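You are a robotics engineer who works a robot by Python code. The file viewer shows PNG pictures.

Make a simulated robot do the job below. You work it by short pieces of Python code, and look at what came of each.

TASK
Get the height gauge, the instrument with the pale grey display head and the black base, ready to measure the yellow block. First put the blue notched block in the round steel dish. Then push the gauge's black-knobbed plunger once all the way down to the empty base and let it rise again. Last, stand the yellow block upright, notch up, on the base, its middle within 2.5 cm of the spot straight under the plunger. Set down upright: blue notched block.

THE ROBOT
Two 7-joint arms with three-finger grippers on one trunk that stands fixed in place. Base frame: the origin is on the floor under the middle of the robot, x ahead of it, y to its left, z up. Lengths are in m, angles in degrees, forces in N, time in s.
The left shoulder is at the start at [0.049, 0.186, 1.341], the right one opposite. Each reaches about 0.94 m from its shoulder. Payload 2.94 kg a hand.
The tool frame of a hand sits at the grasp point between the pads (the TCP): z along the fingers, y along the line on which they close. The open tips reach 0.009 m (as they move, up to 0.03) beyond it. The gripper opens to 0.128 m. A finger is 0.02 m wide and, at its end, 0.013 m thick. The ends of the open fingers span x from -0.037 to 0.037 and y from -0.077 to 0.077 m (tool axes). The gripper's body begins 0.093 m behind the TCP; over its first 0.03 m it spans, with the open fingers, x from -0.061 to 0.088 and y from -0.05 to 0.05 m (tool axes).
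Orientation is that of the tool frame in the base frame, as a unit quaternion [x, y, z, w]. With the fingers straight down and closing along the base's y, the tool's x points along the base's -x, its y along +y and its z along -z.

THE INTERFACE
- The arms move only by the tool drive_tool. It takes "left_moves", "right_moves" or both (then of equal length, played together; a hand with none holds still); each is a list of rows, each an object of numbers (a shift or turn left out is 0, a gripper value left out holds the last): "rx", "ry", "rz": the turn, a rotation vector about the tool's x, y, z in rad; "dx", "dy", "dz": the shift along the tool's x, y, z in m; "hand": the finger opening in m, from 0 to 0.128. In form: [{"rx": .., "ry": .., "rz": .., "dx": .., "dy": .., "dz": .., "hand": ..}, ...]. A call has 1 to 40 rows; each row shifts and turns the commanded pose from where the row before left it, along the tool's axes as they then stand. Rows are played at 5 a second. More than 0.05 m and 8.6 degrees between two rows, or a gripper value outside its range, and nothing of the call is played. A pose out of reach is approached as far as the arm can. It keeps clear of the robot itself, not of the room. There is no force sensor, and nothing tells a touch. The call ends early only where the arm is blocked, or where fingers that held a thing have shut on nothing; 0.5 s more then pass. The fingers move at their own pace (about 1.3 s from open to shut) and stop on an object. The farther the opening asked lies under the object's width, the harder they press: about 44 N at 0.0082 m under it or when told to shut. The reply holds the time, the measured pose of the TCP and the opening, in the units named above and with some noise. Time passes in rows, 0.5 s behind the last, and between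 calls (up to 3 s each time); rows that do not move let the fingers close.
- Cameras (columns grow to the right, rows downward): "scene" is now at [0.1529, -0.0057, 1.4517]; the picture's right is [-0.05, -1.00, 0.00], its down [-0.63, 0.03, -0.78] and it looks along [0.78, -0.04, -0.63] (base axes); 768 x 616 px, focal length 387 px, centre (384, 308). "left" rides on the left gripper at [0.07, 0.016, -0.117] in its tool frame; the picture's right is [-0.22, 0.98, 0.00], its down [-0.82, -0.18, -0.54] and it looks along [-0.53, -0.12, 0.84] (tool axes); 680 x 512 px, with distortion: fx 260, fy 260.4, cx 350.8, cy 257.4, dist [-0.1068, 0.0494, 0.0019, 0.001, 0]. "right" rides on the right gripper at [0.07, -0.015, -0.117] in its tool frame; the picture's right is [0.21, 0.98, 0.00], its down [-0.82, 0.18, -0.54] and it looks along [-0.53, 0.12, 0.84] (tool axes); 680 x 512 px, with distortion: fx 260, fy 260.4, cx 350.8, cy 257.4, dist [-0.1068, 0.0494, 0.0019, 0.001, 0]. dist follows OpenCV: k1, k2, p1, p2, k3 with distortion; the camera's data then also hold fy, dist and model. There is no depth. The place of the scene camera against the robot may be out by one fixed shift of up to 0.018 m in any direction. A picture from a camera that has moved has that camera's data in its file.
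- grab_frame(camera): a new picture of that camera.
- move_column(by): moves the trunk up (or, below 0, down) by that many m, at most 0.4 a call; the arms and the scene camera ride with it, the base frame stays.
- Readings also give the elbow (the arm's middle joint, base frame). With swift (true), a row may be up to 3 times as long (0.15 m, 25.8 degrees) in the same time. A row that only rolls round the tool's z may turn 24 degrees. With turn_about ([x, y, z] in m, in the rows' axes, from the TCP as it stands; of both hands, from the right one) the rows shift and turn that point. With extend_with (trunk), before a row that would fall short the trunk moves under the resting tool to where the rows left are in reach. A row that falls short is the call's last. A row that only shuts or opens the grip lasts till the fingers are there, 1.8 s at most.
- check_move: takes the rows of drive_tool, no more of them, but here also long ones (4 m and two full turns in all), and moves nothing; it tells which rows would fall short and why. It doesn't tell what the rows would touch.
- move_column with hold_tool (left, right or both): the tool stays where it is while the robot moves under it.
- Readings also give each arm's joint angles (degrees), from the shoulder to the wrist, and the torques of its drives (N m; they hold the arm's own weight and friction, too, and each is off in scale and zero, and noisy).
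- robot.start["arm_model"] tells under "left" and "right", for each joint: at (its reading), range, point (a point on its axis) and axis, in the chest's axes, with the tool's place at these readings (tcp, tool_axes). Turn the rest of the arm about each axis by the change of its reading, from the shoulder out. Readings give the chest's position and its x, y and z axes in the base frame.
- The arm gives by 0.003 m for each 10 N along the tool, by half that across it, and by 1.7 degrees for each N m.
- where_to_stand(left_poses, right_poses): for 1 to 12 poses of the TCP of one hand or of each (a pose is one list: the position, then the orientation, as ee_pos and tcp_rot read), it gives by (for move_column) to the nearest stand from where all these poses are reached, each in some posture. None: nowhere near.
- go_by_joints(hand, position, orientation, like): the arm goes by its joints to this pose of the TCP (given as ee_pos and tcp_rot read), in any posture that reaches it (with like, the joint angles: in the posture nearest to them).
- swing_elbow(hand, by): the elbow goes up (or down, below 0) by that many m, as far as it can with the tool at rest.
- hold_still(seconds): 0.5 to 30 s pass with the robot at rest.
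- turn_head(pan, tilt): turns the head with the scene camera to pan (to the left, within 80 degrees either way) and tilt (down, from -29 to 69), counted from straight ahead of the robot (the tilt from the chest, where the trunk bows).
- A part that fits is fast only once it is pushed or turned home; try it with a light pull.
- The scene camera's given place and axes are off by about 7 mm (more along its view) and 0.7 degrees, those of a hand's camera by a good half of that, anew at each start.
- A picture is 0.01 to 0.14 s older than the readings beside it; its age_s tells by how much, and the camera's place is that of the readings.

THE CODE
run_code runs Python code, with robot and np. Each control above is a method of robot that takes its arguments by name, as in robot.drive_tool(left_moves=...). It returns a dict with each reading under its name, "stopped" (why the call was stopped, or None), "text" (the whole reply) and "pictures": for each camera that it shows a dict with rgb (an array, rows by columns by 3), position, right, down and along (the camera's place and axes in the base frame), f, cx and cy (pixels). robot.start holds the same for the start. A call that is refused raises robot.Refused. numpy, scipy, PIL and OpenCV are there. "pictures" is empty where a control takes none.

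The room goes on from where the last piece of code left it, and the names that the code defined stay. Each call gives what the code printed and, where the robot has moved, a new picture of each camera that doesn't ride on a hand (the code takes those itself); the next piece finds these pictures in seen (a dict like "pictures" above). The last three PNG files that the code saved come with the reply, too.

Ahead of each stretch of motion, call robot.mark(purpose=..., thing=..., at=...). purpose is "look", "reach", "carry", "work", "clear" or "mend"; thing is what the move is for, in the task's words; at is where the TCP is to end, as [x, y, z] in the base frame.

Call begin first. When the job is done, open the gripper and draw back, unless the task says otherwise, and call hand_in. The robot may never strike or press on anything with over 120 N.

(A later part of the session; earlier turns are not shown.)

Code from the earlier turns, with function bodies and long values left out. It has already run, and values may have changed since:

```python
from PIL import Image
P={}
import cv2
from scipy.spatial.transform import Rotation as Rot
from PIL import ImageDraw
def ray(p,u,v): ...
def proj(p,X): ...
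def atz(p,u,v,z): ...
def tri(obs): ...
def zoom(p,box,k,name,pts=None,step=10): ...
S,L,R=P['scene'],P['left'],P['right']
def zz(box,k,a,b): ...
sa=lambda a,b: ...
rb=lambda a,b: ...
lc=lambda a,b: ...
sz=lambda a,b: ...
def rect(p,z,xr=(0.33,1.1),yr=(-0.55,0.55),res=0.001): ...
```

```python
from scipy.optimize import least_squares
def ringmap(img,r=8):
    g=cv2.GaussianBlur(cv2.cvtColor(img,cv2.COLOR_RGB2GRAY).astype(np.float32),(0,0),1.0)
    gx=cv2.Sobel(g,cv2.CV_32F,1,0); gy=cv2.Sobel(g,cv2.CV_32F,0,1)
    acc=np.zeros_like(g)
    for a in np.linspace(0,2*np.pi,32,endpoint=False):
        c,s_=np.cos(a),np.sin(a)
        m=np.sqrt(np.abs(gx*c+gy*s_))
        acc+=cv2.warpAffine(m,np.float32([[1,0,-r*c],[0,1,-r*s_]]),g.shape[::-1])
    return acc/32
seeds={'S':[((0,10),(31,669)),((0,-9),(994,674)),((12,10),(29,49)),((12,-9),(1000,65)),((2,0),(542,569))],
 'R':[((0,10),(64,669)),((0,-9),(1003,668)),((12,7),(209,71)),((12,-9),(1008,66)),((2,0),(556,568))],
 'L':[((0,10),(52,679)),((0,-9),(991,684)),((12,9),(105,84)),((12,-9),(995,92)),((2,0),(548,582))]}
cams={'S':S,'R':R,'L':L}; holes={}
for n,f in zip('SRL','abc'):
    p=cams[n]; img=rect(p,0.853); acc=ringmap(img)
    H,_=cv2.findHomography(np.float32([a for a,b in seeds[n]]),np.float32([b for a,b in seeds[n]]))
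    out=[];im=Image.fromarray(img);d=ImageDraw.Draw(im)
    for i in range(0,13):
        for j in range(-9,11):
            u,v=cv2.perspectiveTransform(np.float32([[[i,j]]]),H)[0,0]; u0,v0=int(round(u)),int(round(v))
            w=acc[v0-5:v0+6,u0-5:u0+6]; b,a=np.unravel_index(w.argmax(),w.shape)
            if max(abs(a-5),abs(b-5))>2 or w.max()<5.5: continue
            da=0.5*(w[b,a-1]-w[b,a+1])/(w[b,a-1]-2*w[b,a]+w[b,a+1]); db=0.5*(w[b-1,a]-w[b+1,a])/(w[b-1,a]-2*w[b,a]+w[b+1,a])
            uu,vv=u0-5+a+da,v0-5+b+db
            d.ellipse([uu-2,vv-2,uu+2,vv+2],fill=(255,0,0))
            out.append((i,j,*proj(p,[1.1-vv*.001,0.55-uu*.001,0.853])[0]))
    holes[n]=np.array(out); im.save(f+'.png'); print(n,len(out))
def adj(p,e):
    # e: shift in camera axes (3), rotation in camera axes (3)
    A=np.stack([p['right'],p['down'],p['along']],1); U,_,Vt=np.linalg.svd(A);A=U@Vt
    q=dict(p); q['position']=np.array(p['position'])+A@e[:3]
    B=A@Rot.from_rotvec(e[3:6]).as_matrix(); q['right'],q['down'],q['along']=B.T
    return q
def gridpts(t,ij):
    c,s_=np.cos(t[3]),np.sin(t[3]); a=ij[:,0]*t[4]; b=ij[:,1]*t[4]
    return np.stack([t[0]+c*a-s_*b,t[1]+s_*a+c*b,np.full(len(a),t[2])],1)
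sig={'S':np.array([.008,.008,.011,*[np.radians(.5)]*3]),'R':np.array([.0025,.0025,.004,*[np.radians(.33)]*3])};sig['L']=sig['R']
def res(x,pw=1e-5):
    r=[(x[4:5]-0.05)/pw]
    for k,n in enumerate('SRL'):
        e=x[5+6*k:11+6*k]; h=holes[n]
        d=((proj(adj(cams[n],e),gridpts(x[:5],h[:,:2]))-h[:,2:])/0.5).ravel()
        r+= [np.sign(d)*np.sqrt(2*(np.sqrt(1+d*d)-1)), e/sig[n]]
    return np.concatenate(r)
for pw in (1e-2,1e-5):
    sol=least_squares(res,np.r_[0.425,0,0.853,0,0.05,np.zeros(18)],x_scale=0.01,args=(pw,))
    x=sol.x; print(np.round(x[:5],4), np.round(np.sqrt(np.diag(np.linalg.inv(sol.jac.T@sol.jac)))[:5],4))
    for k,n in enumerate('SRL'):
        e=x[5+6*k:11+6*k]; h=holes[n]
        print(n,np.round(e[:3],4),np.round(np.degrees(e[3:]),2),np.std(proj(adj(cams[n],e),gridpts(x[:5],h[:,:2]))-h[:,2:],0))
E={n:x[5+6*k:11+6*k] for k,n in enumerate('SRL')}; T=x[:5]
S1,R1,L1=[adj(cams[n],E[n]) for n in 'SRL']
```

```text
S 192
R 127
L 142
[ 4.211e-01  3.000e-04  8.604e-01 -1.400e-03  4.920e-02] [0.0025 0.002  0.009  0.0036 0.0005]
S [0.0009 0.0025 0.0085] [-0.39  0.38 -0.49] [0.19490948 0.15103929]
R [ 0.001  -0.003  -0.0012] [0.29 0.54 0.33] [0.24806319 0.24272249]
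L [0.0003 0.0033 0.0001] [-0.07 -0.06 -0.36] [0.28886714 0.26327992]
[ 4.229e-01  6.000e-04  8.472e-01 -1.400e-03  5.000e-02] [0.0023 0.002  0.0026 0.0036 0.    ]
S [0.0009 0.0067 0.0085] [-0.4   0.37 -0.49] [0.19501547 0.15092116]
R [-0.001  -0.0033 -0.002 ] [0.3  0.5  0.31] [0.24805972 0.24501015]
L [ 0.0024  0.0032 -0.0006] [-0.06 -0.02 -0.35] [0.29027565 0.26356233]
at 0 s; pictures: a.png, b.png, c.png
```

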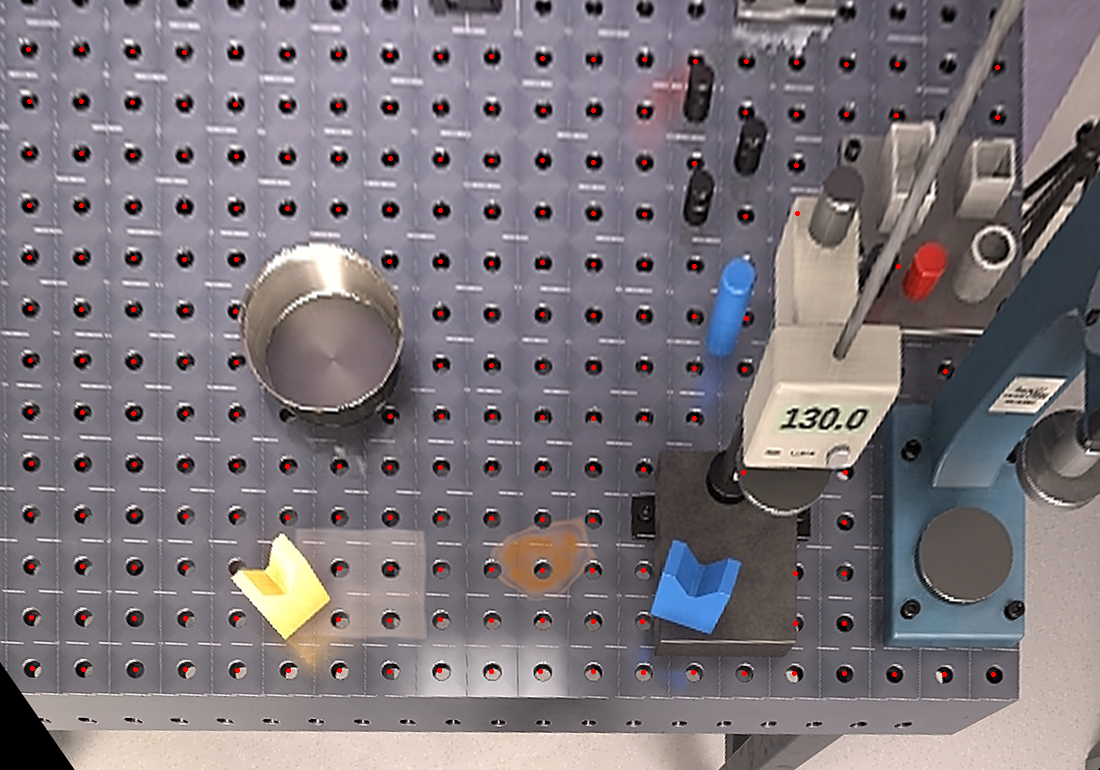

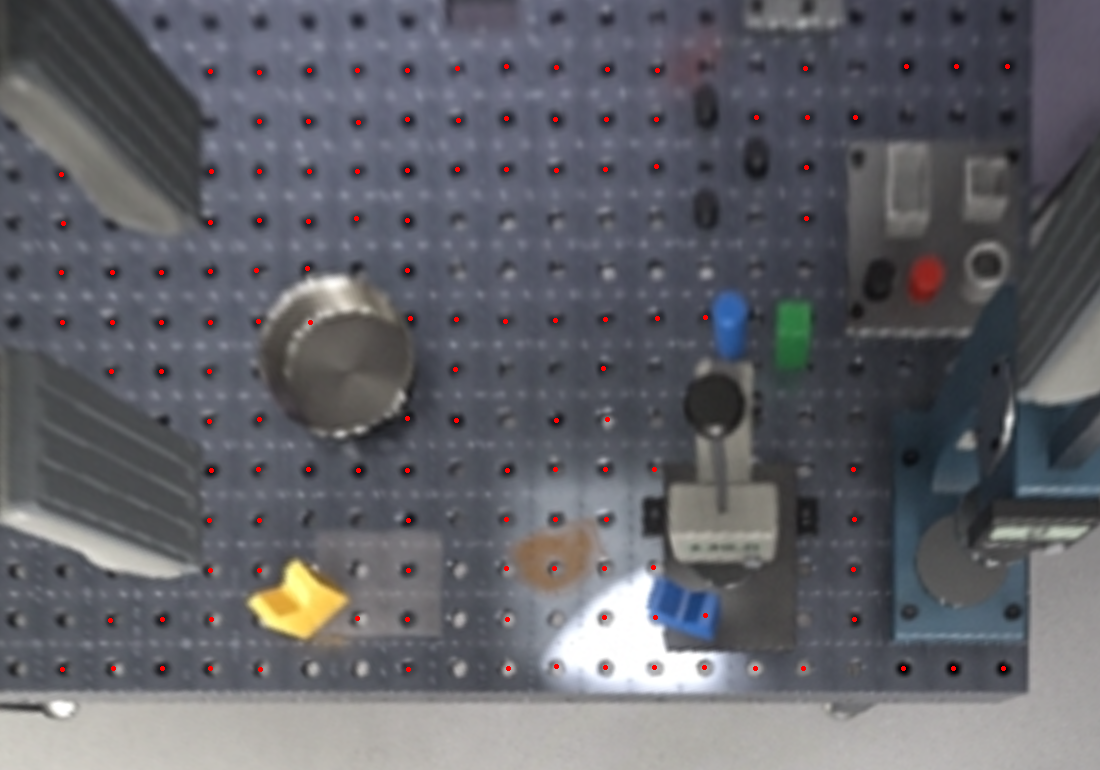

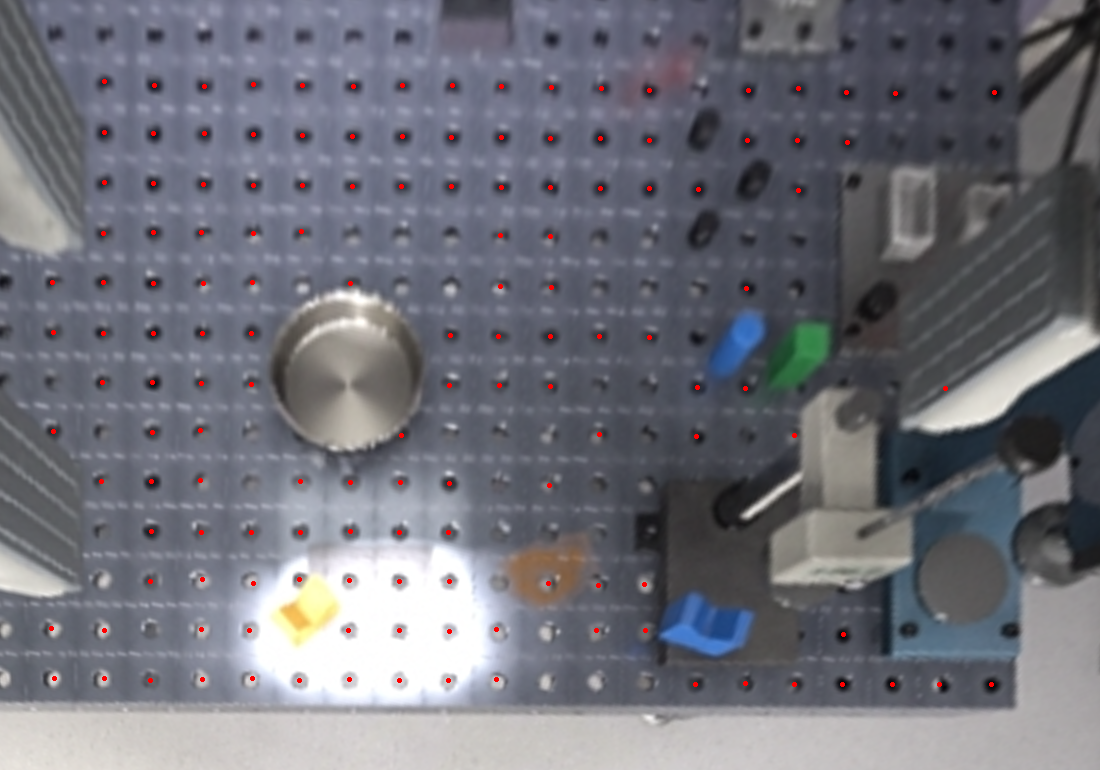

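```python
np.set_printoptions(precision=4,suppress=True,linewidth=150)
s9=lambda a,b:zz((405,375),9,a,b); r11=lambda a,b:zz((305,135),11,a,b); l14=lambda a,b:zz((225,155),14,a,b)
def t3(n,s=None,r=None,l=None):
    o=[(c,*q) for c,q in((S1,s),(R1,r),(L1,l)) if q is not None]
    X,e=tri(o); print(n,X,e); return X
t3('dish',sa(689,350),rb(836,738),lc(998,512))
t3('knob',sz(578,155),rb(258,572),lc(66,632))
t3('rod in head',sz(461,592),rb(277,389),lc(218,468))
t3('base FR',s9(1060,893),rb(183,95),lc(222,262))
t3('base FL',s9(308,932),rb(441,147),lc(416,210))
t3('head top FL',sz(362,636),r11(541,612),l14(255,695))
t3('head top FR',sz(588,628),r11(180,538),lc(138,450))
t3('head top BL',sz(329,557),r11(505,778),l14(340,880))
t3('head bot FL',sz(333,758),r11(535,522),l14(375,560))
t3('col top',sz(391,405),None,lc(294,620))
print('blue')
t3('top FL',s9(263,592),r11(668,398),l14(685,292))
t3('top BL',s9(288,437),r11(620,490),l14(688,440))
t3('top BR',s9(657,521),r11(418,375),l14(388,420))
t3('top FR',s9(637,680),r11(470,275),l14(378,265))
t3('bot FR',s9(580,883),r11(475,215),l14(470,192))
t3('bot FL',s9(232,792),r11(670,335),l14(752,210))
print('yellow')
t3('bot near',sa(303,1140),rb(1096,333),lc(1020,97))
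t3('bot right',sa(519,986),rb(991,386),lc(958,177))
t3('top left',sa(174,932),rb(1163,418),None)
t3('top far',sa(408,785),rb(1049,475),lc(1008,228))
for n,q in (('near',sa(303,1140)),('right',sa(519,986))): print(n,atz(S1,*q,T[2]))
zoom(S,(165,420,250,500),12,'a.png')
zoom(R,(445,175,495,220),20,'b.png')
zoom(L,(370,130,415,175),20,'c.png')
```

```text
dish [0.7178 0.2032 0.8579] [array([-0.2,  0.1]), array([ 0. , -0.2]), array([-0. ,  0.3])]
knob [ 0.4978 -0.1732  1.2487] [array([-0.9, -0.1]), array([-0.3, -0.1]), array([-0.3, -0. ])]
rod in head [ 0.4968 -0.174   1.0929] [array([-0.8, -0.1]), array([-0.2,  0. ]), array([-0.2, -0.1])]
base FR [ 0.4383 -0.2377  0.8773] [array([-0.,  1.]), array([0.3, 0.4]), array([-0.4,  0.2])]
base FL [ 0.4382 -0.1112  0.8726] [array([0.4, 2.1]), array([0.6, 1. ]), array([-0.6,  0.4])]
head top FL [ 0.4787 -0.1378  1.0954] [array([-0.5, -1.1]), array([-0.6,  0.2]), array([ 0.2, -0.9])]
head top FR [ 0.4795 -0.2098  1.0921] [array([-0.4,  0.4]), array([0. , 0.2]), array([-0.3,  0. ])]
head top BL [ 0.5144 -0.1367  1.0949] [array([ 0.5, -1.1]), array([-0.4, -0. ]), array([ 0.6, -0.7])]
head bot FL [ 0.4774 -0.1371  1.0367] [array([-0.4, -0. ]), array([-0.2,  0.2]), array([-0.2, -0.3])]
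col top [ 0.5819 -0.1702  1.1003] [array([-1.6,  0.9]), array([-0.9,  0.5])]
blue
top FL [ 0.4675 -0.1019  0.932 ] [array([-0.1,  0.8]), array([ 0.3, -0.1]), array([-0.2,  0.6])]
top BL [ 0.493  -0.1093  0.938 ] [array([-0.2,  0.4]), array([-0. ,  0.5]), array([-0.3, -0.2])]
top BR [ 0.4733 -0.1661  0.9423] [array([-0.5, -0.7]), array([-0.3, -0. ]), array([ 0. , -0.4])]
top FR [ 0.4461 -0.1575  0.9393] [array([ 0., -0.]), array([ 0.1, -0.5]), array([0.2, 0.5])]
bot FR [ 0.4445 -0.1571  0.8795] [array([ 0.1, -0.2]), array([-0.1,  0.1]), array([ 0. , -0.2])]
bot FL [ 0.4635 -0.1     0.8783] [array([-0.6,  0.2]), array([-0. , -0.1]), array([-0.2,  0.2])]
yellow
bot near [0.4551 0.2553 0.8456] [array([-0.4, -0.3]), array([-0.4,  0.4]), array([-0.1, -0.7])]
bot right [0.4954 0.2115 0.8439] [array([-0.9,  0. ]), array([-0.3,  0.1]), array([-0.2, -0.1])]
top left [0.4729 0.2714 0.9153] [array([-0.2, -0.1]), array([-0.1, -0.1])]
top far [0.5172 0.2309 0.9065] [array([-0.8,  0.1]), array([-0.1, -0.2]), array([-0.2,  0.4])]
near [0.4538 0.2538 0.8472]
right [0.4935 0.2089 0.8472]
at 0 s; pictures: a.png, b.png, c.png
```

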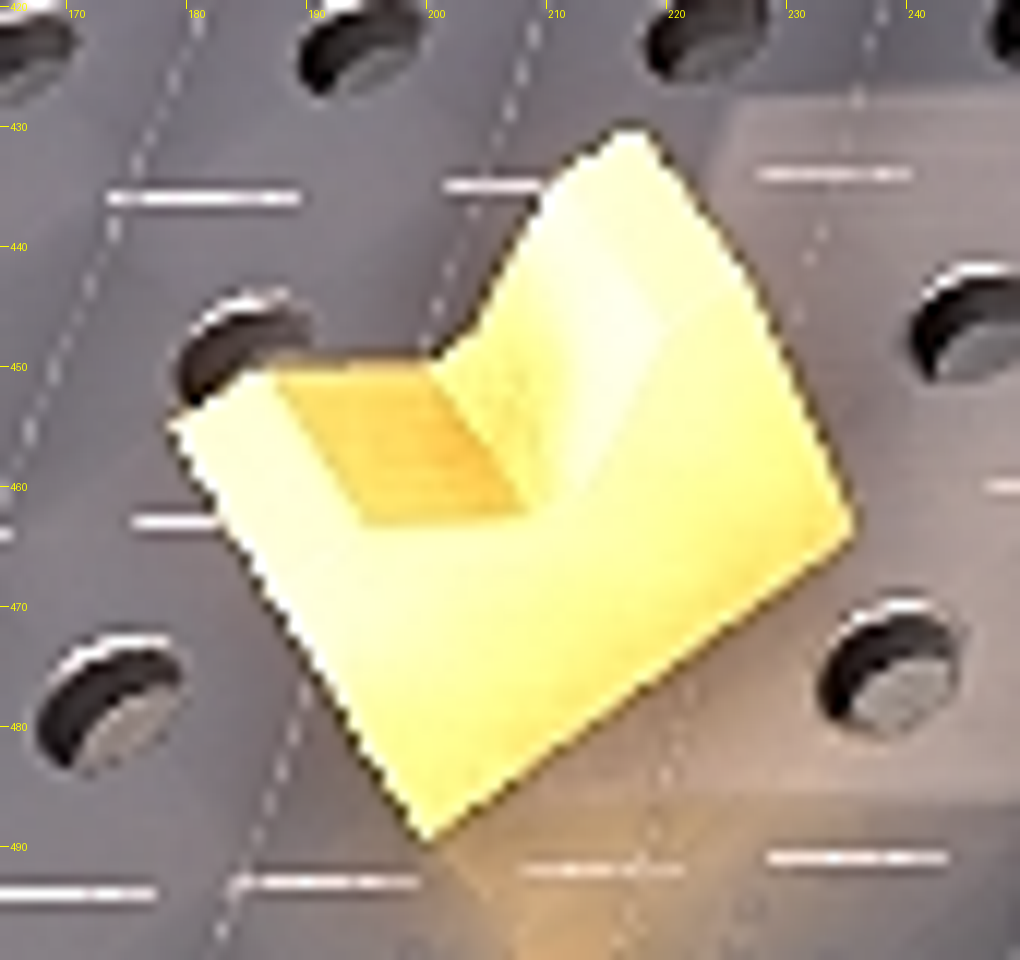

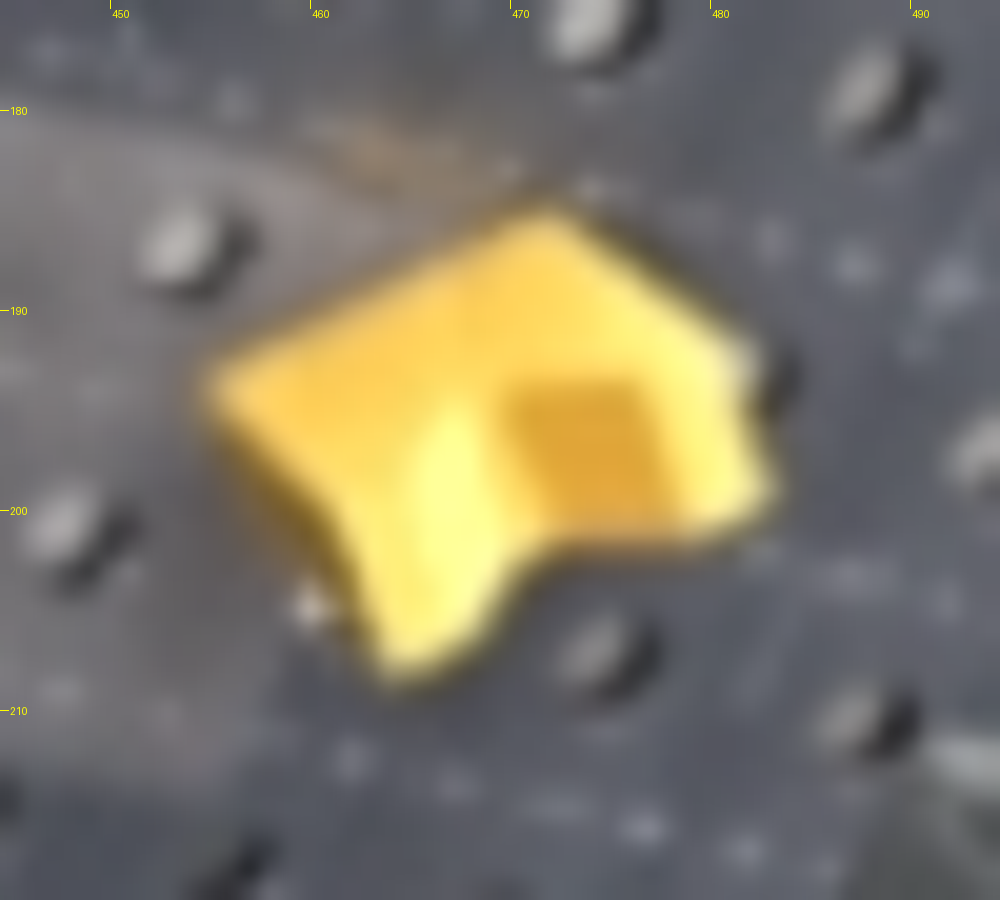

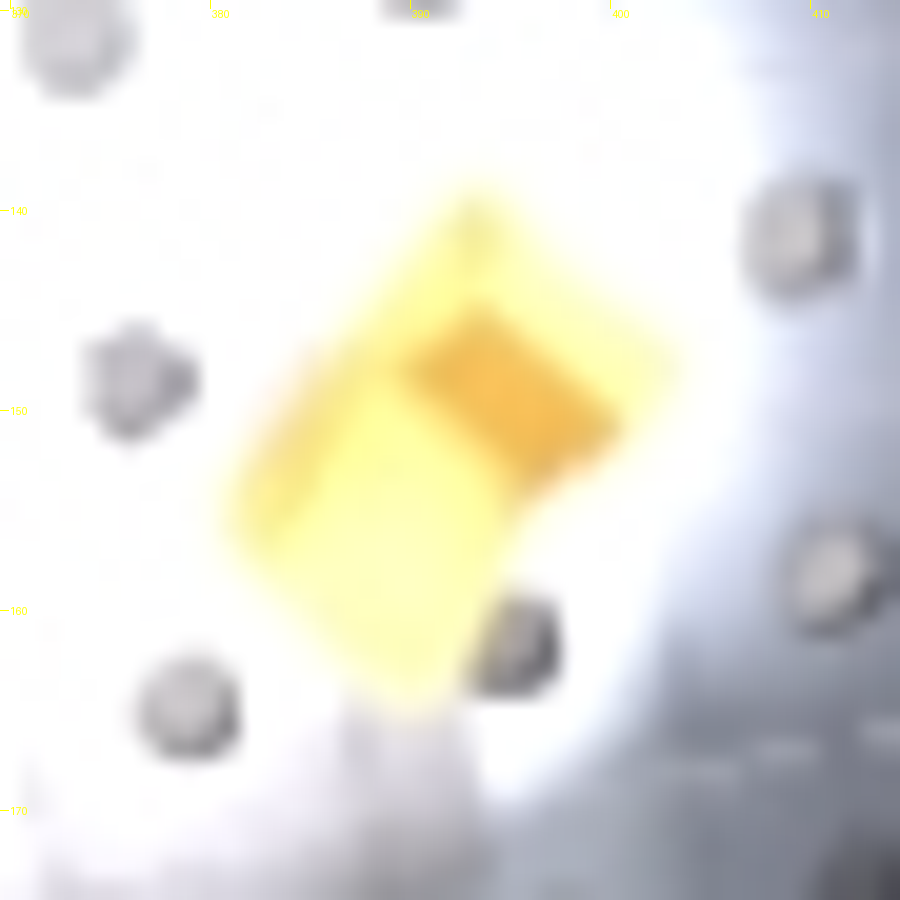

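```python
s12=lambda a,b:zz((165,420),12,a,b)
def blockpts(c,yaw,z0,loc,dims=(0.06,0.03,0.06)):
    loc=np.atleast_2d(loc)*[dims[0]/2,dims[1]/2,dims[2]]
    return Rot.from_euler('z',yaw).apply(loc)+[c[0],c[1],z0]
# local: u along long axis, v across, h
bo=[((1,1,1),s9(263,592)),((1,-1,1),s9(288,437)),((-1,-1,1),s9(657,521)),((-1,1,1),s9(637,680)),((-1,1,0),s9(580,883)),((1,1,0),s9(232,792))]
yo=[((1,1,0),s12(428,843)),((-1,1,0),s12(856,525)),((1,-1,1),s12(168,425)),((-1,-1,1),s12(634,122)),((-1,1,1),s12(750,280))]
def f(x,obs,z0): return (proj(S1,blockpts(x[:2],x[2],z0,[a for a,b in obs],x[3:6]))-[b for a,b in obs]).ravel()
so=least_squares(f,[.485,.24,2.3,.06,.03,.06],args=(yo,T[2])); print('yellow',so.x,np.degrees(so.x[2]),so.fun); YB=so.x
for z0 in(0.872,0.877):
    so=least_squares(f,[.469,-.134,1.2,.06,.03,.06],args=(bo,z0)); print('blue',so.x,np.degrees(so.x[2]),so.fun)
BB=so.x
# base thickness from its front corners
for top,bot in(((1060,893),(1025,980)),((308,932),(291,1015))):
    b=atz(S1,*s9(*bot),T[2]); o,d=ray(S1,*s9(*top)); t=np.dot(b[:2]-o[:2],d[:2])/np.dot(d[:2],d[:2]); print('base',b,o+t*d)
# dish rim
rimS=[sa(*q) for q in[(443,340),(480,232),(590,158),(740,138),(860,180),(901,260),(850,372),(740,440),(620,466),(500,435)]]
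rimL=[lc(*q) for q in[(890,530),(1000,418),(1114,520),(1000,632),(920,455),(1085,450),(1080,598),(922,600)]]
def f(x): return [np.linalg.norm(atz(c,*q,x[2])[:2]-x[:2])-x[3] for c,qs in((S1,rimS),(L1,rimL)) for q in qs]
so=least_squares(f,[.72,.2,.88,.07]); print('rim',so.x,so.fun)
for z in (0.849,0.851,0.853): print('floor',atz(S1,*sa(689,350),z),atz(L1,*lc(998,512),z))
# foot disc
disc=[s9(*q) for q in[(545,190),(600,250),(700,300),(790,316),(880,295),(950,235),(964,160)]]
def f(x): return [np.linalg.norm(atz(S1,*q,x[0])[:2]-[0.497,-0.174])-x[1] for q in disc]
so=least_squares(f,[1.0,.03]); print('disc',so.x,so.fun)
zoom(L,(440,120,680,340),5,'a.png',step=20)
zoom(L,(100,220,280,410),5,'b.png',step=20)
zoom(S,(500,220,560,280),14,'c.png')
```

```text
yellow [0.4858 0.242  2.3064 0.0605 0.0318 0.0602] 132.14556035867997 [-0.1433 -0.1766  0.315   0.1161  0.0427  0.0437 -0.2384  0.103   0.0341 -0.0787]
blue [ 0.472  -0.135   1.256   0.0605  0.03    0.0629] 71.96623610142767 [-0.0618 -0.1343  0.3614  0.0304 -0.3182  0.0067  0.2747  0.1376  0.0383 -0.1656 -0.3109  0.1238]
blue [ 0.4692 -0.1338  1.256   0.06    0.0297  0.0623] 71.96623606657099 [-0.0618 -0.1343  0.3614  0.0304 -0.3182  0.0067  0.2747  0.1376  0.0383 -0.1656 -0.3109  0.1238]
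base [ 0.4398 -0.2393  0.8472] [ 0.4403 -0.2387  0.8763]
base [ 0.4398 -0.1104  0.8472] [ 0.4398 -0.1105  0.876 ]
rim [0.7136 0.2019 0.8922 0.0755] [-0.0038  0.0001  0.0021 -0.     -0.0002 -0.0003  0.0004  0.0003  0.0012 -0.0012 -0.0021  0.0028 -0.0012  0.0023  0.0015 -0.0002  0.0013 -0.003 ]
floor [0.7266 0.2061 0.849 ] [0.7212 0.204  0.849 ]
floor [0.7246 0.2054 0.851 ] [0.7203 0.2039 0.851 ]
floor [0.7227 0.2047 0.853 ] [0.7193 0.2038 0.853 ]
disc [1.0106 0.0345] [-0.0002  0.     -0.0001  0.0004 -0.0001  0.0001  0.    ]
at 0 s; pictures: a.png, b.png, c.png
```

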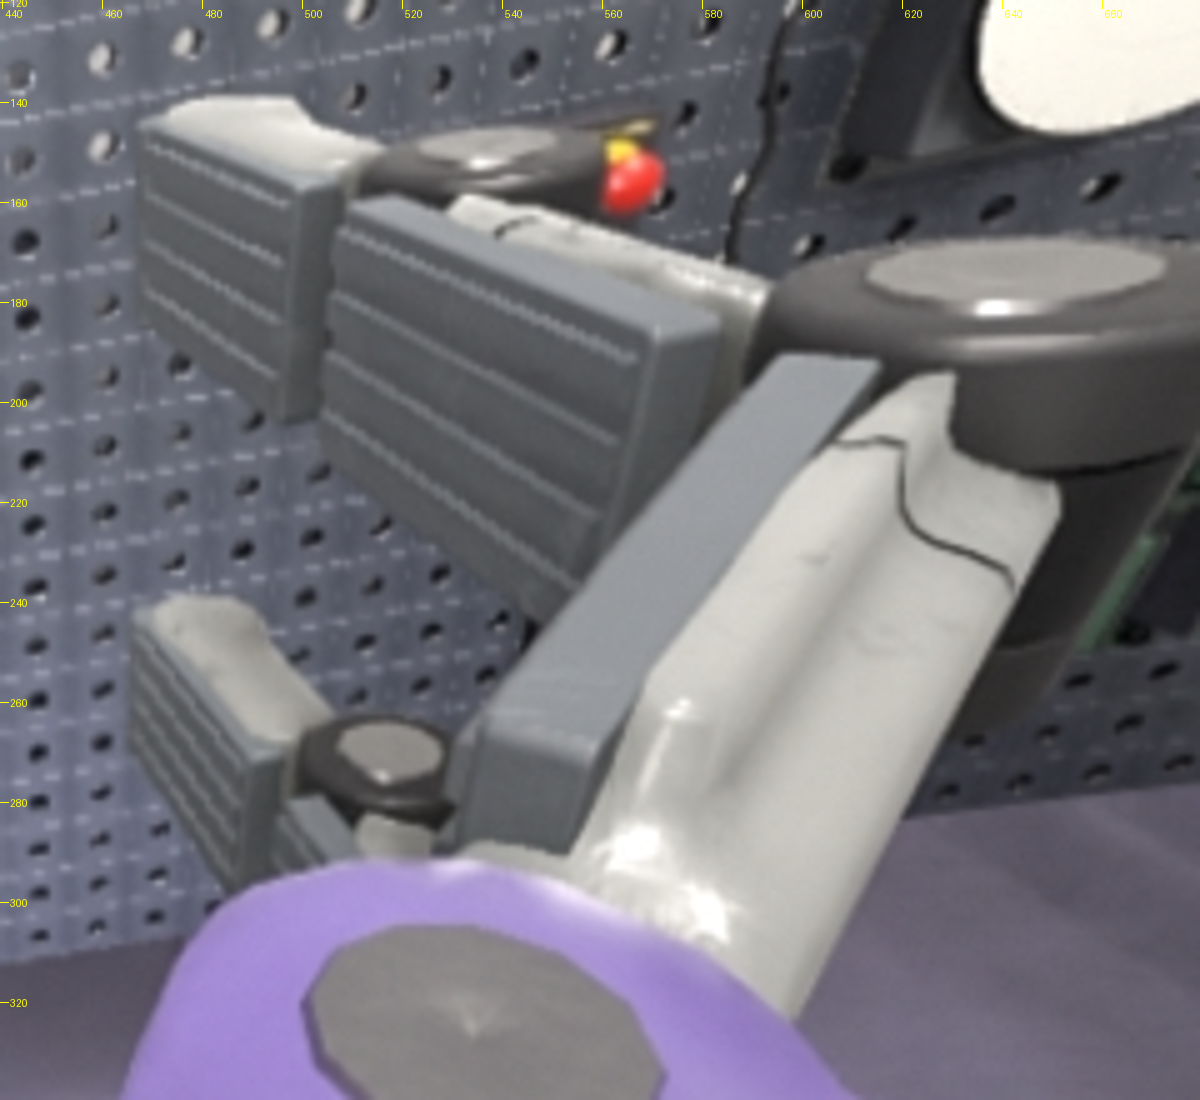

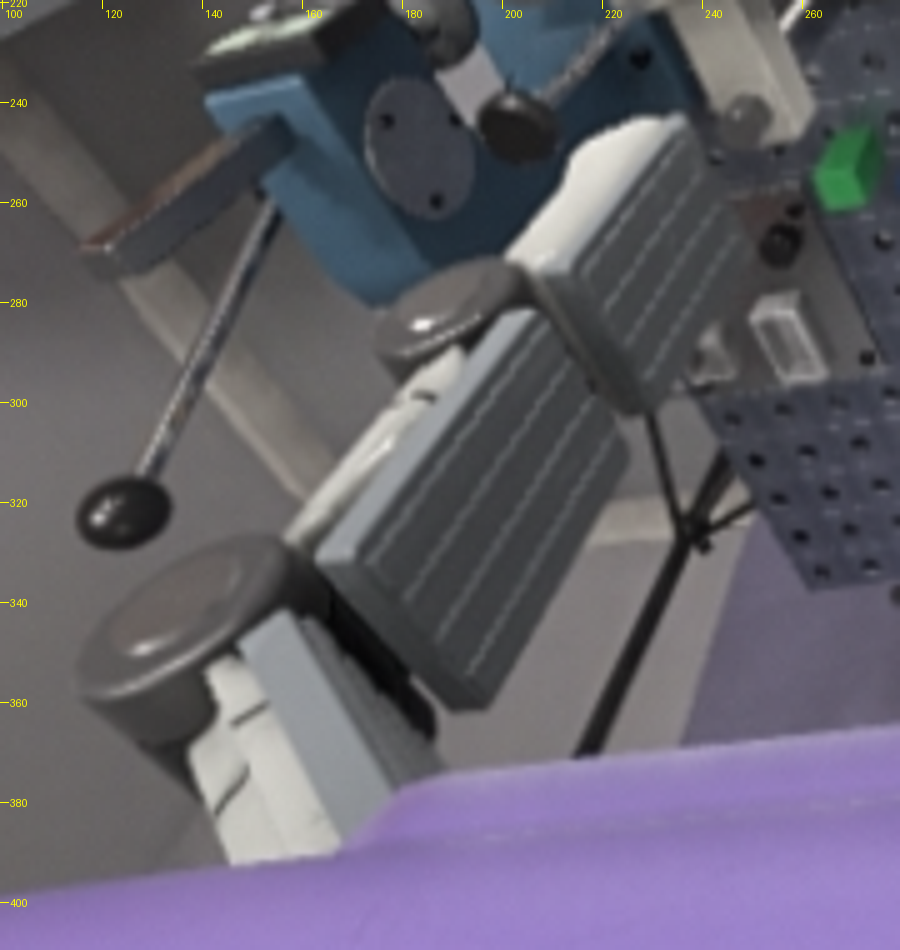

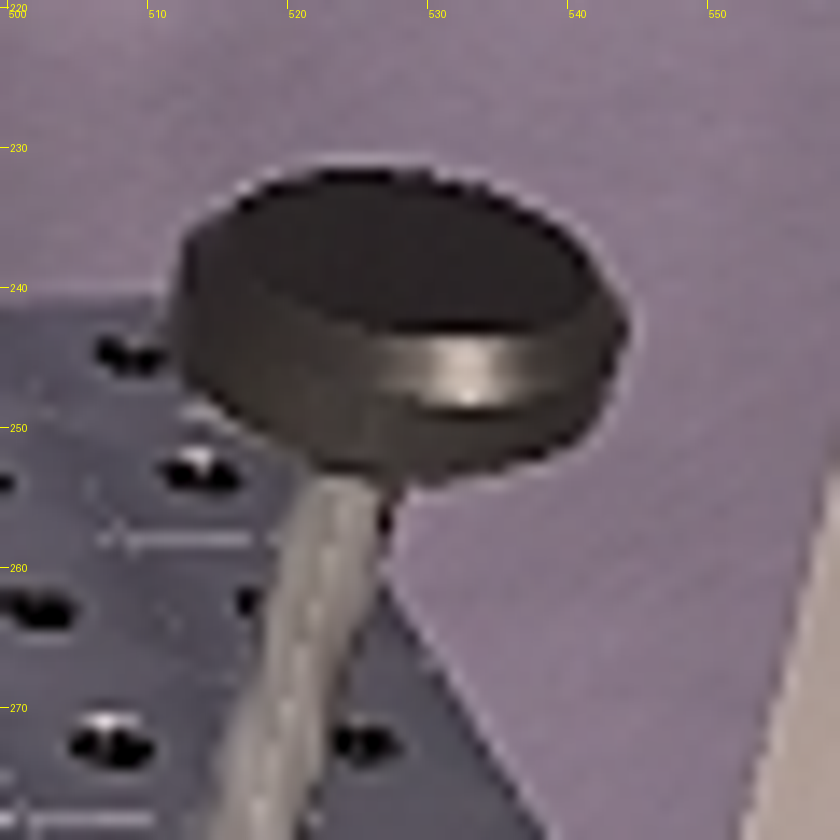

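```python
from scipy.spatial.transform import Slerp
from scipy.interpolate import PchipInterpolator
R0=Rot.from_quat([0,1,0,0])
def ori(phi,th,flip=False):
    r=Rot.from_euler('z',phi,degrees=True)*Rot.from_euler('y',-th,degrees=True)*R0
    return r*Rot.from_euler('z',180,degrees=True) if flip else r
state=robot.start
def cur(h): return np.array(state[h+'_ee_pos']),Rot.from_quat(state[h+'_tcp_rot'])
def torows(p0,r0,poses):
    rows=[]
    for q in poses:
        p,r=q[0],q[1]
        d=r0.inv().apply(np.array(p)-p0); w=(r0.inv()*r).as_rotvec()
        row=dict(dx=d[0],dy=d[1],dz=d[2],rx=w[0],ry=w[1],rz=w[2])
        if len(q)>2 and q[2] is not None: row['hand']=q[2]
        rows.append({k:float(v) for k,v in row.items()}); p0,r0=np.array(p),r
    return rows
def line(p0,r0,p1,r1,n):
    sl=Slerp([0,1],Rot.concatenate([r0,r1]))
    return [(p0+(np.array(p1)-p0)*t,sl(t)) for t in np.linspace(0,1,n+1)[1:]]
AM=robot.start['arm_model']
def fk(h,q,st=None):
    st=st or state; m=AM[h]; Rm=np.eye(3); t=np.zeros(3); pts=[]
    for i in range(7):
        a=np.array(m['axis'][i]);a/=np.linalg.norm(a);p=np.array(m['point'][i])
        pts.append(Rm@p+t)
        Ri=Rot.from_rotvec(a*np.radians(q[i]-m['at'][i])).as_matrix()
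        t=t+Rm@(p-Ri@p); Rm=Rm@Ri
    C=np.array(st['chest axes']).T; c=np.array(st['chest position'])
    return C@(Rm@np.array(m['tcp'])+t)+c, Rot.from_matrix(C@Rm@np.array(m['tool_axes']).T), np.array(pts)@C.T+c
print(fk('left',AM['left']['at'])[0],fk('left',AM['left']['at'])[2])
def ik(h,p,r,q0,w=1e-5):
    rg=np.array(AM[h]['range'],float); q0=np.clip(q0,rg[:,0]+1,rg[:,1]-1)
    def f(q):
        a,b,_=fk(h,q); return np.r_[a-p,0.3*(r.inv()*b).as_rotvec(),w*(q-q0)]
    so=least_squares(f,q0,bounds=(rg[:,0],rg[:,1])); return so.x,np.linalg.norm(so.fun[:6])
def udir(phi): return -np.array([np.cos(np.radians(phi)),np.sin(np.radians(phi)),0])
Bc=np.array([0.4695,-0.134,0.876]); Yc=np.array([0.4858,0.242,0.8472]); Dc=np.array([0.716,0.203,0.855]); Gc=np.array([0.497,-0.174,0.876])
up=np.array([0,0,1.])
for flip in (False,True):
  print('flip',flip)
  for n,c,phi,th in (('blue',Bc,-108,52),('dish',Dc,-48,52),('yel',Yc,-48,55),('gauge',Gc,-48,55),('gauge',Gc,-80,55)):
    p=c+0.015*udir(phi)+0.051*up
    q,e=ik('left',p,ori(phi,th,flip),np.array([50,40,-20,70,0,0,0.])); print(n,np.round(q),round(e,4),fk('left',q)[2][[3,5]].ravel())
  p=Bc+0.015*udir(-108)+0.051*up; r=ori(-108,52,flip); pp=p-0.1*r.apply([0,0,1])
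  poses=line(*cur('left'),pp,r,18)+line(pp,r,p,r,3)
  print(robot.check_move(left_moves=torows(*cur('left'),poses))['text'])
# fingers in tool frame
pL,rL=cur('left')
def intool(p,u,v,tp,tr,ax,val):
    o,d=ray(p,u,v); o=tr.inv().apply(o-tp); d=tr.inv().apply(d); return o+d*(val-o[ax])/d[ax]
for q in [(135,125),(138,322),(293,185),(275,418),(133,615),(128,745),(248,760)]: print(intool(L1,*zz((440,120),5,*q),pL,rL,1,0.064))
for q in [(685,120),(748,238),(565,272),(643,413)]: print(intool(L1,*zz((100,220),5,*q),pL,rL,1,-0.064))
```

```text
[0.3883 0.1418 1.5473] [[0.0338 0.1259 1.3029]
 [0.0498 0.1863 1.3406]
 [0.09   0.2481 1.4212]
 [0.1993 0.3676 1.6204]
 [0.2666 0.309  1.688 ]
 [0.3884 0.1419 1.7853]
 [0.3884 0.1419 1.7302]]
flip False
blue [  98.   39. -112.   88.   -7.   30.   73.] 0.0 [0.4124 0.2862 1.2923 0.5321 0.0587 1.0735]
dish [ 42.  37.  -9.  70.  76. -56. -51.] 0.0 [0.2438 0.3784 1.0537 0.5804 0.3535 1.0525]
yel [ 36.  86. -64. 111.  24.   6.  39.] 0.0 [0.1424 0.5475 1.2592 0.3453 0.398  1.0347]
gauge [ 35.  17. -45. 111.  13. -57.  16.] 0.0 [ 0.1917  0.2627  0.9742  0.3565 -0.018   1.0635]
gauge [ 52.  32. -52.  99.  68. -43. -25.] 0.0 [0.2882 0.3229 1.0574 0.4605 0.0328 1.0635]
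left hand would fall short: row 8, 9, 10, 11, 12, 13, 14, 15, 16, 17, 18, 21 (row 8: the arm would meet the robot's body; short by 0.022 m and 4.0 degrees; another posture of the arm reaches the last pose; with extend_with the robot looks for a place from which the rows are in reach)
flip True
blue [ 70.  40. -71.  88. -65.  48. -70.] 0.0 [0.3571 0.3349 1.1566 0.5322 0.0586 1.0735]
dish [ 58.  59. -59.  71. -60.  28. -57.] 0.0 [0.2817 0.4498 1.1765 0.5805 0.3536 1.0525]
yel [ 18.  80. -40. 110. -59.  11. -63.] 0.0 [0.1013 0.5477 1.2134 0.3454 0.3981 1.0347]
gauge [  86.   35. -101.  112.   -1.  -49.  -87.] 0.0 [ 0.4     0.2802  1.2156  0.3566 -0.0179  1.0635]
gauge [  61.   38.  -65.   99. -109.   31.  -18.] 0.0 [0.3261 0.3388 1.1097 0.4606 0.0328 1.0635]
left hand would fall short: row 8, 10, 11, 12, 13, 14, 15, 16, 17, 18, 19, 20, 21 (row 8: the arm would meet the robot's body; short by 0.022 m and 3.0 degrees; another posture of the arm reaches the last pose; with extend_with the robot looks for a place from which the rows are in reach)
[0.0374 0.064  0.0065]
[0.0188 0.064  0.0056]
[ 0.0383  0.064  -0.0236]
[ 0.02    0.064  -0.0232]
[-0.0153  0.064   0.0058]
[-0.0338  0.064   0.0063]
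[-0.014   0.064  -0.0234]
[ 0.0101 -0.064   0.0089]
[-0.0072 -0.064   0.0094]
[ 0.011  -0.064  -0.0216]
[-0.0064 -0.064  -0.0227]
at 0 s; pictures: scene
```

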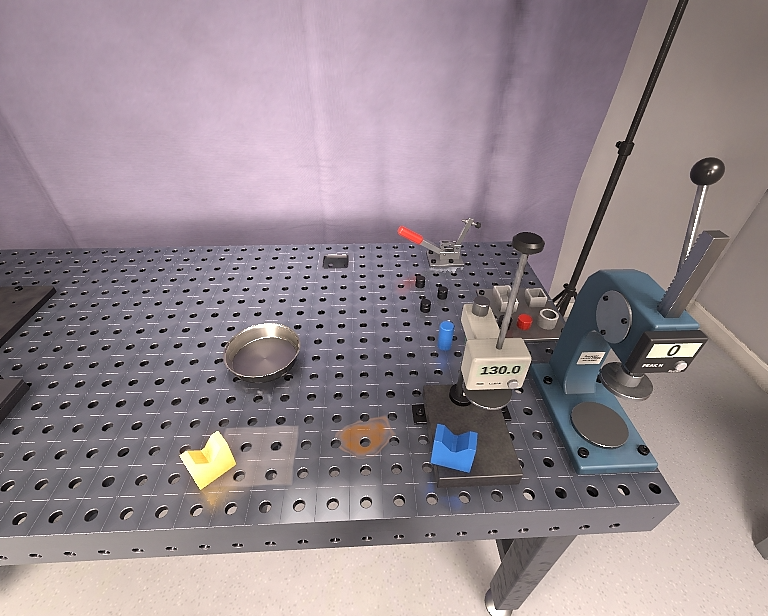

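```python
def track(h,poses,q=None):
    q=np.array(state[h+'_joint angles']) if q is None else q; out=[]
    for ps in poses:
        q,e=ik(h,ps[0],ps[1],q,1e-4); out.append((q,e,fk(h,q)[2][3]))
    return out
def bez(pts,t):
    pts=[np.array(p,float) for p in pts]
    while len(pts)>1: pts=[a+(b-a)*t for a,b in zip(pts,pts[1:])]
    return pts[0]
p0,r0=cur('left')
for flip in (False,True):
  p=Bc+0.015*udir(-108)+0.051*up; r=ori(-108,52,flip); pp=p-0.1*r.apply([0,0,1])
  sl=Slerp([0,1],Rot.concatenate([r0,r]))
  for ctrl in ([0.5,0.14,1.2],[0.58,0.18,1.25],[0.55,0.28,1.25],[0.65,0.25,1.3]):
    poses=[(bez([p0,ctrl,pp],t),sl(t)) for t in np.linspace(0,1,19)[1:]]+line(pp,r,p,r,3)
    print(flip,ctrl,robot.check_move(left_moves=torows(p0,r0,poses))['text'])
    for q,e,el in track('left',poses)[2::6]: print('   ',np.round(q),round(e,4),el)
```

```text
False [0.5, 0.14, 1.2] left hand would fall short: row 7, 8, 9, 10, 11, 12, 13, 14, 15, 16, 17, 18, 19, 20, 21 (row 7: the arm would meet the robot's body; short by 0.012 m and 2.0 degrees; another posture of the arm reaches the last pose; with extend_with the robot looks for a place from which the rows are in reach)
    [ 156.   79. -100.  104.  -45.   94. -140.] 0.0 [0.2059 0.4265 1.5677]
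    [ 102.   83.  -68.  119.  -63.   66. -172.] 0.001 [0.2593 0.4838 1.4131]
    [ 130.   53. -142.  106. -158.  -32. -112.] 0.0 [0.3585 0.3266 1.4877]
    [ 106.   34. -126.   87. -159.  -31. -128.] 0.0 [0.4218 0.2456 1.332 ]
False [0.58, 0.18, 1.25] left hand would fall short: row 6, 7, 8, 9, 10, 11, 12, 13, 14, 15, 16, 17, 18, 19, 20, 21 (row 6: the arm would meet the robot's body; short by 0.011 m and 2.0 degrees; another posture of the arm reaches the last pose; with extend_with the robot looks for a place from which the rows are in reach)
    [ 155.   78. -100.   98.  -46.   96. -144.] 0.0 [0.2134 0.4199 1.5694]
    [  83.   73.  -38.  109.  -70.   85. -172.] 0.0009 [0.2961 0.4706 1.3371]
    [ 131.   54. -142.  102. -161.  -37. -108.] 0.0 [0.3562 0.3298 1.4891]
    [ 106.   35. -125.   88. -161.  -31. -127.] 0.0 [0.4214 0.2491 1.3293]
False [0.55, 0.28, 1.25] left hand would fall short: row 6, 7, 8, 9, 10, 11, 12, 13, 14, 15, 16, 17, 18, 19, 21 (row 6: the arm would meet the robot's body; short by 0.007 m and 1.0 degrees; another posture of the arm reaches the last pose; with extend_with the robot looks for a place from which the rows are in reach)
    [ 155.   81. -101.   99.  -46.   98. -146.] 0.0 [0.1996 0.4377 1.5597]
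    [  67.   65.  -12.  110.  -76.  102. -172.] 0.0009 [0.2928 0.4684 1.2575]
    [ 131.   58. -143.  103. -164.  -38. -108.] 0.0 [0.3445 0.3511 1.4902]
    [ 106.   35. -125.   88. -161.  -31. -127.] 0.0 [0.4214 0.2492 1.3292]
False [0.65, 0.25, 1.3] left hand would fall short: row 6, 7, 8, 9, 10, 11, 12, 13, 14, 15, 16, 17, 18, 19, 21 (row 6: the arm would meet the robot's body; short by 0.028 m and 5.0 degrees; another posture of the arm reaches the last pose; with extend_with the robot looks for a place from which the rows are in reach)
    [ 154.   77. -100.   92.  -47.   99. -148.] 0.0 [0.218  0.4171 1.569 ]
    [  74.   50.   -7.   99.  -87.  115. -172.] 0.0078 [0.3514 0.3982 1.2368]
    [ 131.   55. -142.   98. -164.  -41. -106.] 0.0 [0.3521 0.3363 1.4908]
    [ 106.   35. -125.   88. -161.  -31. -127.] 0.0 [0.4213 0.2494 1.3291]
True [0.5, 0.14, 1.2] left hand would fall short: row 7, 8, 9, 10, 11, 12, 13, 14, 15, 16, 17, 18, 19, 20, 21 (row 7: the arm would meet the robot's body; short by 0.022 m and 3.0 degrees; another posture of the arm reaches the last pose; with extend_with the robot looks for a place from which the rows are in reach)
    [ 157.   73. -107.   95.  -37.  101. -117.] 0.0 [0.2237 0.3958 1.5846]
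    [ 136.   70. -115.  101.  -32.   73. -107.] 0.0 [0.2913 0.4013 1.5157]
    [ 113.   59. -114.   96.  -20.   49. -104.] 0.0 [0.3664 0.3718 1.4083]
    [  96.   40. -109.   88.  -13.   30. -103.] 0.0 [0.4099 0.2927 1.2837]
True [0.58, 0.18, 1.25] left hand would fall short: row 6, 7, 8, 9, 10, 11, 12, 13, 14, 15, 16, 17, 18, 19, 20, 21 (row 6: the arm would meet the robot's body; short by 0.01 m and 1.0 degrees; another posture of the arm reaches the last pose; with extend_with the robot looks for a place from which the rows are in reach)
    [ 155.   71. -107.   89.  -38.  104. -121.] 0.0 [0.2324 0.3874 1.5854]
    [ 135.   68. -114.   90.  -31.   80. -112.] 0.0 [0.3017 0.3911 1.5138]
    [ 113.   59. -114.   92.  -19.   53. -105.] 0.0 [0.3669 0.3696 1.4112]
    [  96.   40. -110.   88.  -12.   30. -104.] 0.0 [0.4103 0.2916 1.2852]
True [0.55, 0.28, 1.25] left hand would fall short: row 6, 8, 9, 10, 11, 12, 13, 14, 15, 16, 17, 18, 19, 20, 21 (row 6: the arm would meet the robot's body; short by 0.011 m and 2.0 degrees; another posture of the arm reaches the last pose; with extend_with the robot looks for a place from which the rows are in reach)
    [ 156.   75. -107.   90.  -39.  105. -122.] 0.0 [0.2199 0.4066 1.5777]
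    [ 136.   75. -115.   93.  -33.   83. -115.] 0.0 [0.2747 0.4234 1.509 ]
    [ 113.   62. -115.   94.  -19.   54. -107.] 0.0 [0.3539 0.3883 1.4154]
    [  97.   40. -110.   88.  -11.   30. -105.] 0.0 [0.4108 0.2905 1.2867]
True [0.65, 0.25, 1.3] left hand would fall short: row 5, 7, 8, 9, 10, 11, 12, 13, 14, 15, 16, 17, 18, 19, 20, 21 (row 5: the arm would meet the robot's body; short by 0.035 m and 5.0 degrees; another posture of the arm reaches the last pose; with extend_with the robot looks for a place from which the rows are in reach)
    [ 154.   70. -107.   82.  -39.  107. -125.] 0.0 [0.2387 0.383  1.5844]
    [ 133.   67. -113.   79.  -31.   88. -117.] 0.0 [0.3098 0.385  1.5095]
    [ 113.   59. -114.   87.  -18.   58. -107.] 0.0 [0.3647 0.3723 1.4133]
    [  96.   40. -110.   88.  -11.   30. -104.] 0.0 [0.4106 0.291  1.286 ]
at 0 s; pictures: scene
```

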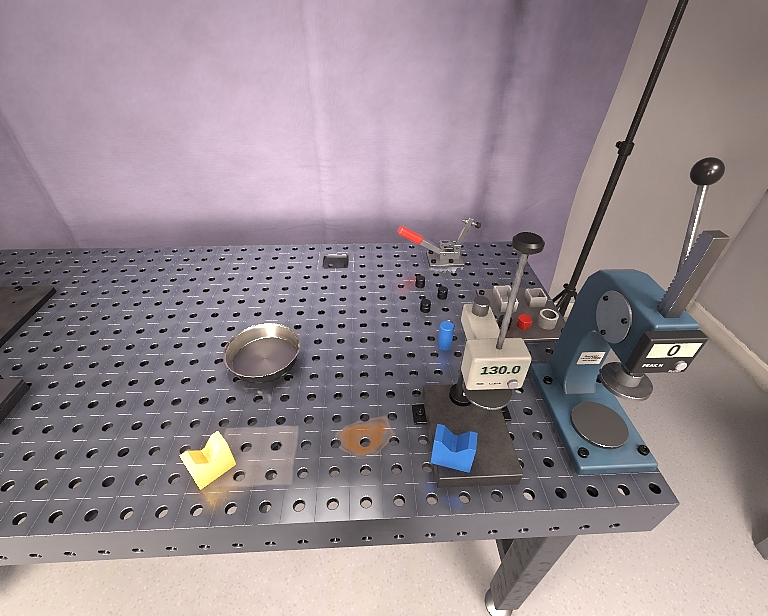

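```python
p0,r0=cur('left')
print('down',robot.check_move(left_moves=torows(p0,r0,line(p0,r0,p0-[0,0,0.55],r0,12)))['text'])
for flip in (False,True):
  p=Bc+0.015*udir(-108)+0.051*up; r=ori(-108,52,flip); pp=p-0.1*r.apply([0,0,1])
  sl=Slerp([0,1],Rot.concatenate([r0,r]))
  for ctrl,pw in (([0.39,0.14,1.1],1),([0.39,0.14,1.1],2),([0.39,0.25,1.1],1),([0.39,0.25,1.1],2),([0.44,0.05,1.25],2),([0.36,0.05,1.25],1)):
    poses=[(bez([p0,ctrl,pp],t),sl(t**pw)) for t in np.linspace(0,1,19)[1:]]+line(pp,r,p,r,3)
    print(flip,ctrl,pw,robot.check_move(left_moves=torows(p0,r0,poses))['text'])
  print(robot.where_to_stand(left_poses=[[*map(float,p),*map(float,r.as_quat())]])['text'])
p0,r0=cur('right')
for th in (0,20):
  r=ori(0,th)
  poses=line(p0,r0,np.array([.497,-.174,1.32]),r,6)+line(np.array([.497,-.174,1.32]),r,[.497,-.174,1.14],r,6)
  print(robot.check_move(right_moves=torows(p0,r0,poses))['text'])
```

```text
down left hand would fall short: row 9, 10, 11, 12 (row 9: the arm would meet the robot's body; short by 0.022 m and 0.0 degrees; another posture of the arm reaches the last pose; with extend_with the robot looks for a place from which the rows are in reach)
False [0.39, 0.14, 1.1] 1 left hand would fall short: row 8, 9, 10, 11, 12, 13, 14, 15, 16, 17, 18, 20, 21 (row 8: the arm would meet the robot's body; short by 0.024 m and 4.0 degrees; another posture of the arm reaches the last pose; with extend_with the robot looks for a place from which the rows are in reach)
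False [0.39, 0.14, 1.1] 2 left hand would fall short: row 9, 10, 11, 12, 13, 14, 15, 16, 17, 18, 19, 20, 21 (row 9: the arm would meet the robot's body; short by 0.023 m and 4.0 degrees; another posture of the arm reaches the last pose; with extend_with the robot looks for a place from which the rows are in reach)
False [0.39, 0.25, 1.1] 1 left hand would fall short: row 8, 9, 10, 11, 12, 13, 14, 15, 16, 17, 18, 19, 20, 21 (row 8: the arm would meet the robot's body; short by 0.033 m and 6.0 degrees; another posture of the arm reaches the last pose; with extend_with the robot looks for a place from which the rows are in reach)
False [0.39, 0.25, 1.1] 2 left hand would fall short: row 9, 10, 11, 12, 13, 14, 15, 16, 17, 18, 19, 20, 21 (row 9: the arm would meet the robot's body; short by 0.023 m and 4.0 degrees; another posture of the arm reaches the last pose; with extend_with the robot looks for a place from which the rows are in reach)
False [0.44, 0.05, 1.25] 2 left hand would fall short: row 10, 11, 12, 13, 14, 15, 16, 17, 18, 19, 20, 21 (row 10: the arm would meet the robot's body; short by 0.022 m and 5.0 degrees; another posture of the arm reaches the last pose; with extend_with the robot looks for a place from which the rows are in reach)
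False [0.36, 0.05, 1.25] 1 left hand would fall short: row 9, 10, 11, 12, 13, 14, 15, 16, 17, 18, 19, 20, 21 (row 9: the arm would meet the robot's body; short by 0.023 m and 4.0 degrees; another posture of the arm reaches the last pose; with extend_with the robot looks for a place from which the rows are in reach)
by: 0.0
True [0.39, 0.14, 1.1] 1 left hand would fall short: row 7, 9, 10, 11, 12, 13, 14, 15, 16, 17, 18, 19, 20, 21 (row 7: the arm would meet the robot's body; short by 0.025 m and 3.0 degrees; another posture of the arm reaches the last pose; with extend_with the robot looks for a place from which the rows are in reach)
True [0.39, 0.14, 1.1] 2 left hand would fall short: row 8, 9, 10, 11, 12, 13, 14, 15, 16, 17, 18, 19, 20, 21 (row 8: the arm would meet the robot's body; short by 0.035 m and 4.0 degrees; another posture of the arm reaches the last pose; with extend_with the robot looks for a place from which the rows are in reach)
True [0.39, 0.25, 1.1] 1 left hand would fall short: row 8, 9, 10, 11, 12, 13, 14, 15, 16, 17, 18, 19, 20, 21 (row 8: the arm would meet the robot's body; short by 0.035 m and 5.0 degrees; another posture of the arm reaches the last pose; with extend_with the robot looks for a place from which the rows are in reach)
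True [0.39, 0.25, 1.1] 2 left hand would fall short: row 8, 9, 10, 11, 12, 13, 14, 15, 16, 17, 18, 19, 20, 21 (row 8: the arm would meet the robot's body; short by 0.022 m and 3.0 degrees; another posture of the arm reaches the last pose; with extend_with the robot looks for a place from which the rows are in reach)
True [0.44, 0.05, 1.25] 2 left hand would fall short: row 8, 10, 11, 12, 13, 14, 15, 16, 17, 18, 19, 20, 21 (row 8: the arm would meet the robot's body; short by 0.011 m and 1.0 degrees; another posture of the arm reaches the last pose; with extend_with the robot looks for a place from which the rows are in reach)
True [0.36, 0.05, 1.25] 1 left hand would fall short: row 9, 11, 12, 13, 14, 15, 16, 17, 18, 19, 20, 21 (row 9: the arm would meet the robot's body; short by 0.034 m and 5.0 degrees; another posture of the arm reaches the last pose; with extend_with the robot looks for a place from which the rows are in reach)
by: 0.0
right hand would fall short: row 8, 9, 10, 11, 12 (row 8: the arm would meet the robot's body; short by 0.004 m and 0.0 degrees; another posture of the arm reaches the last pose; with extend_with the robot looks for a place from which the rows are in reach)
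right hand would fall short: row 10, 11, 12 (row 10: the arm would meet the robot's body; short by 0.006 m and 0.0 degrees; another posture of the arm reaches the last pose; with extend_with the robot looks for a place from which the rows are in reach)
at 0 s; pictures: scene
```

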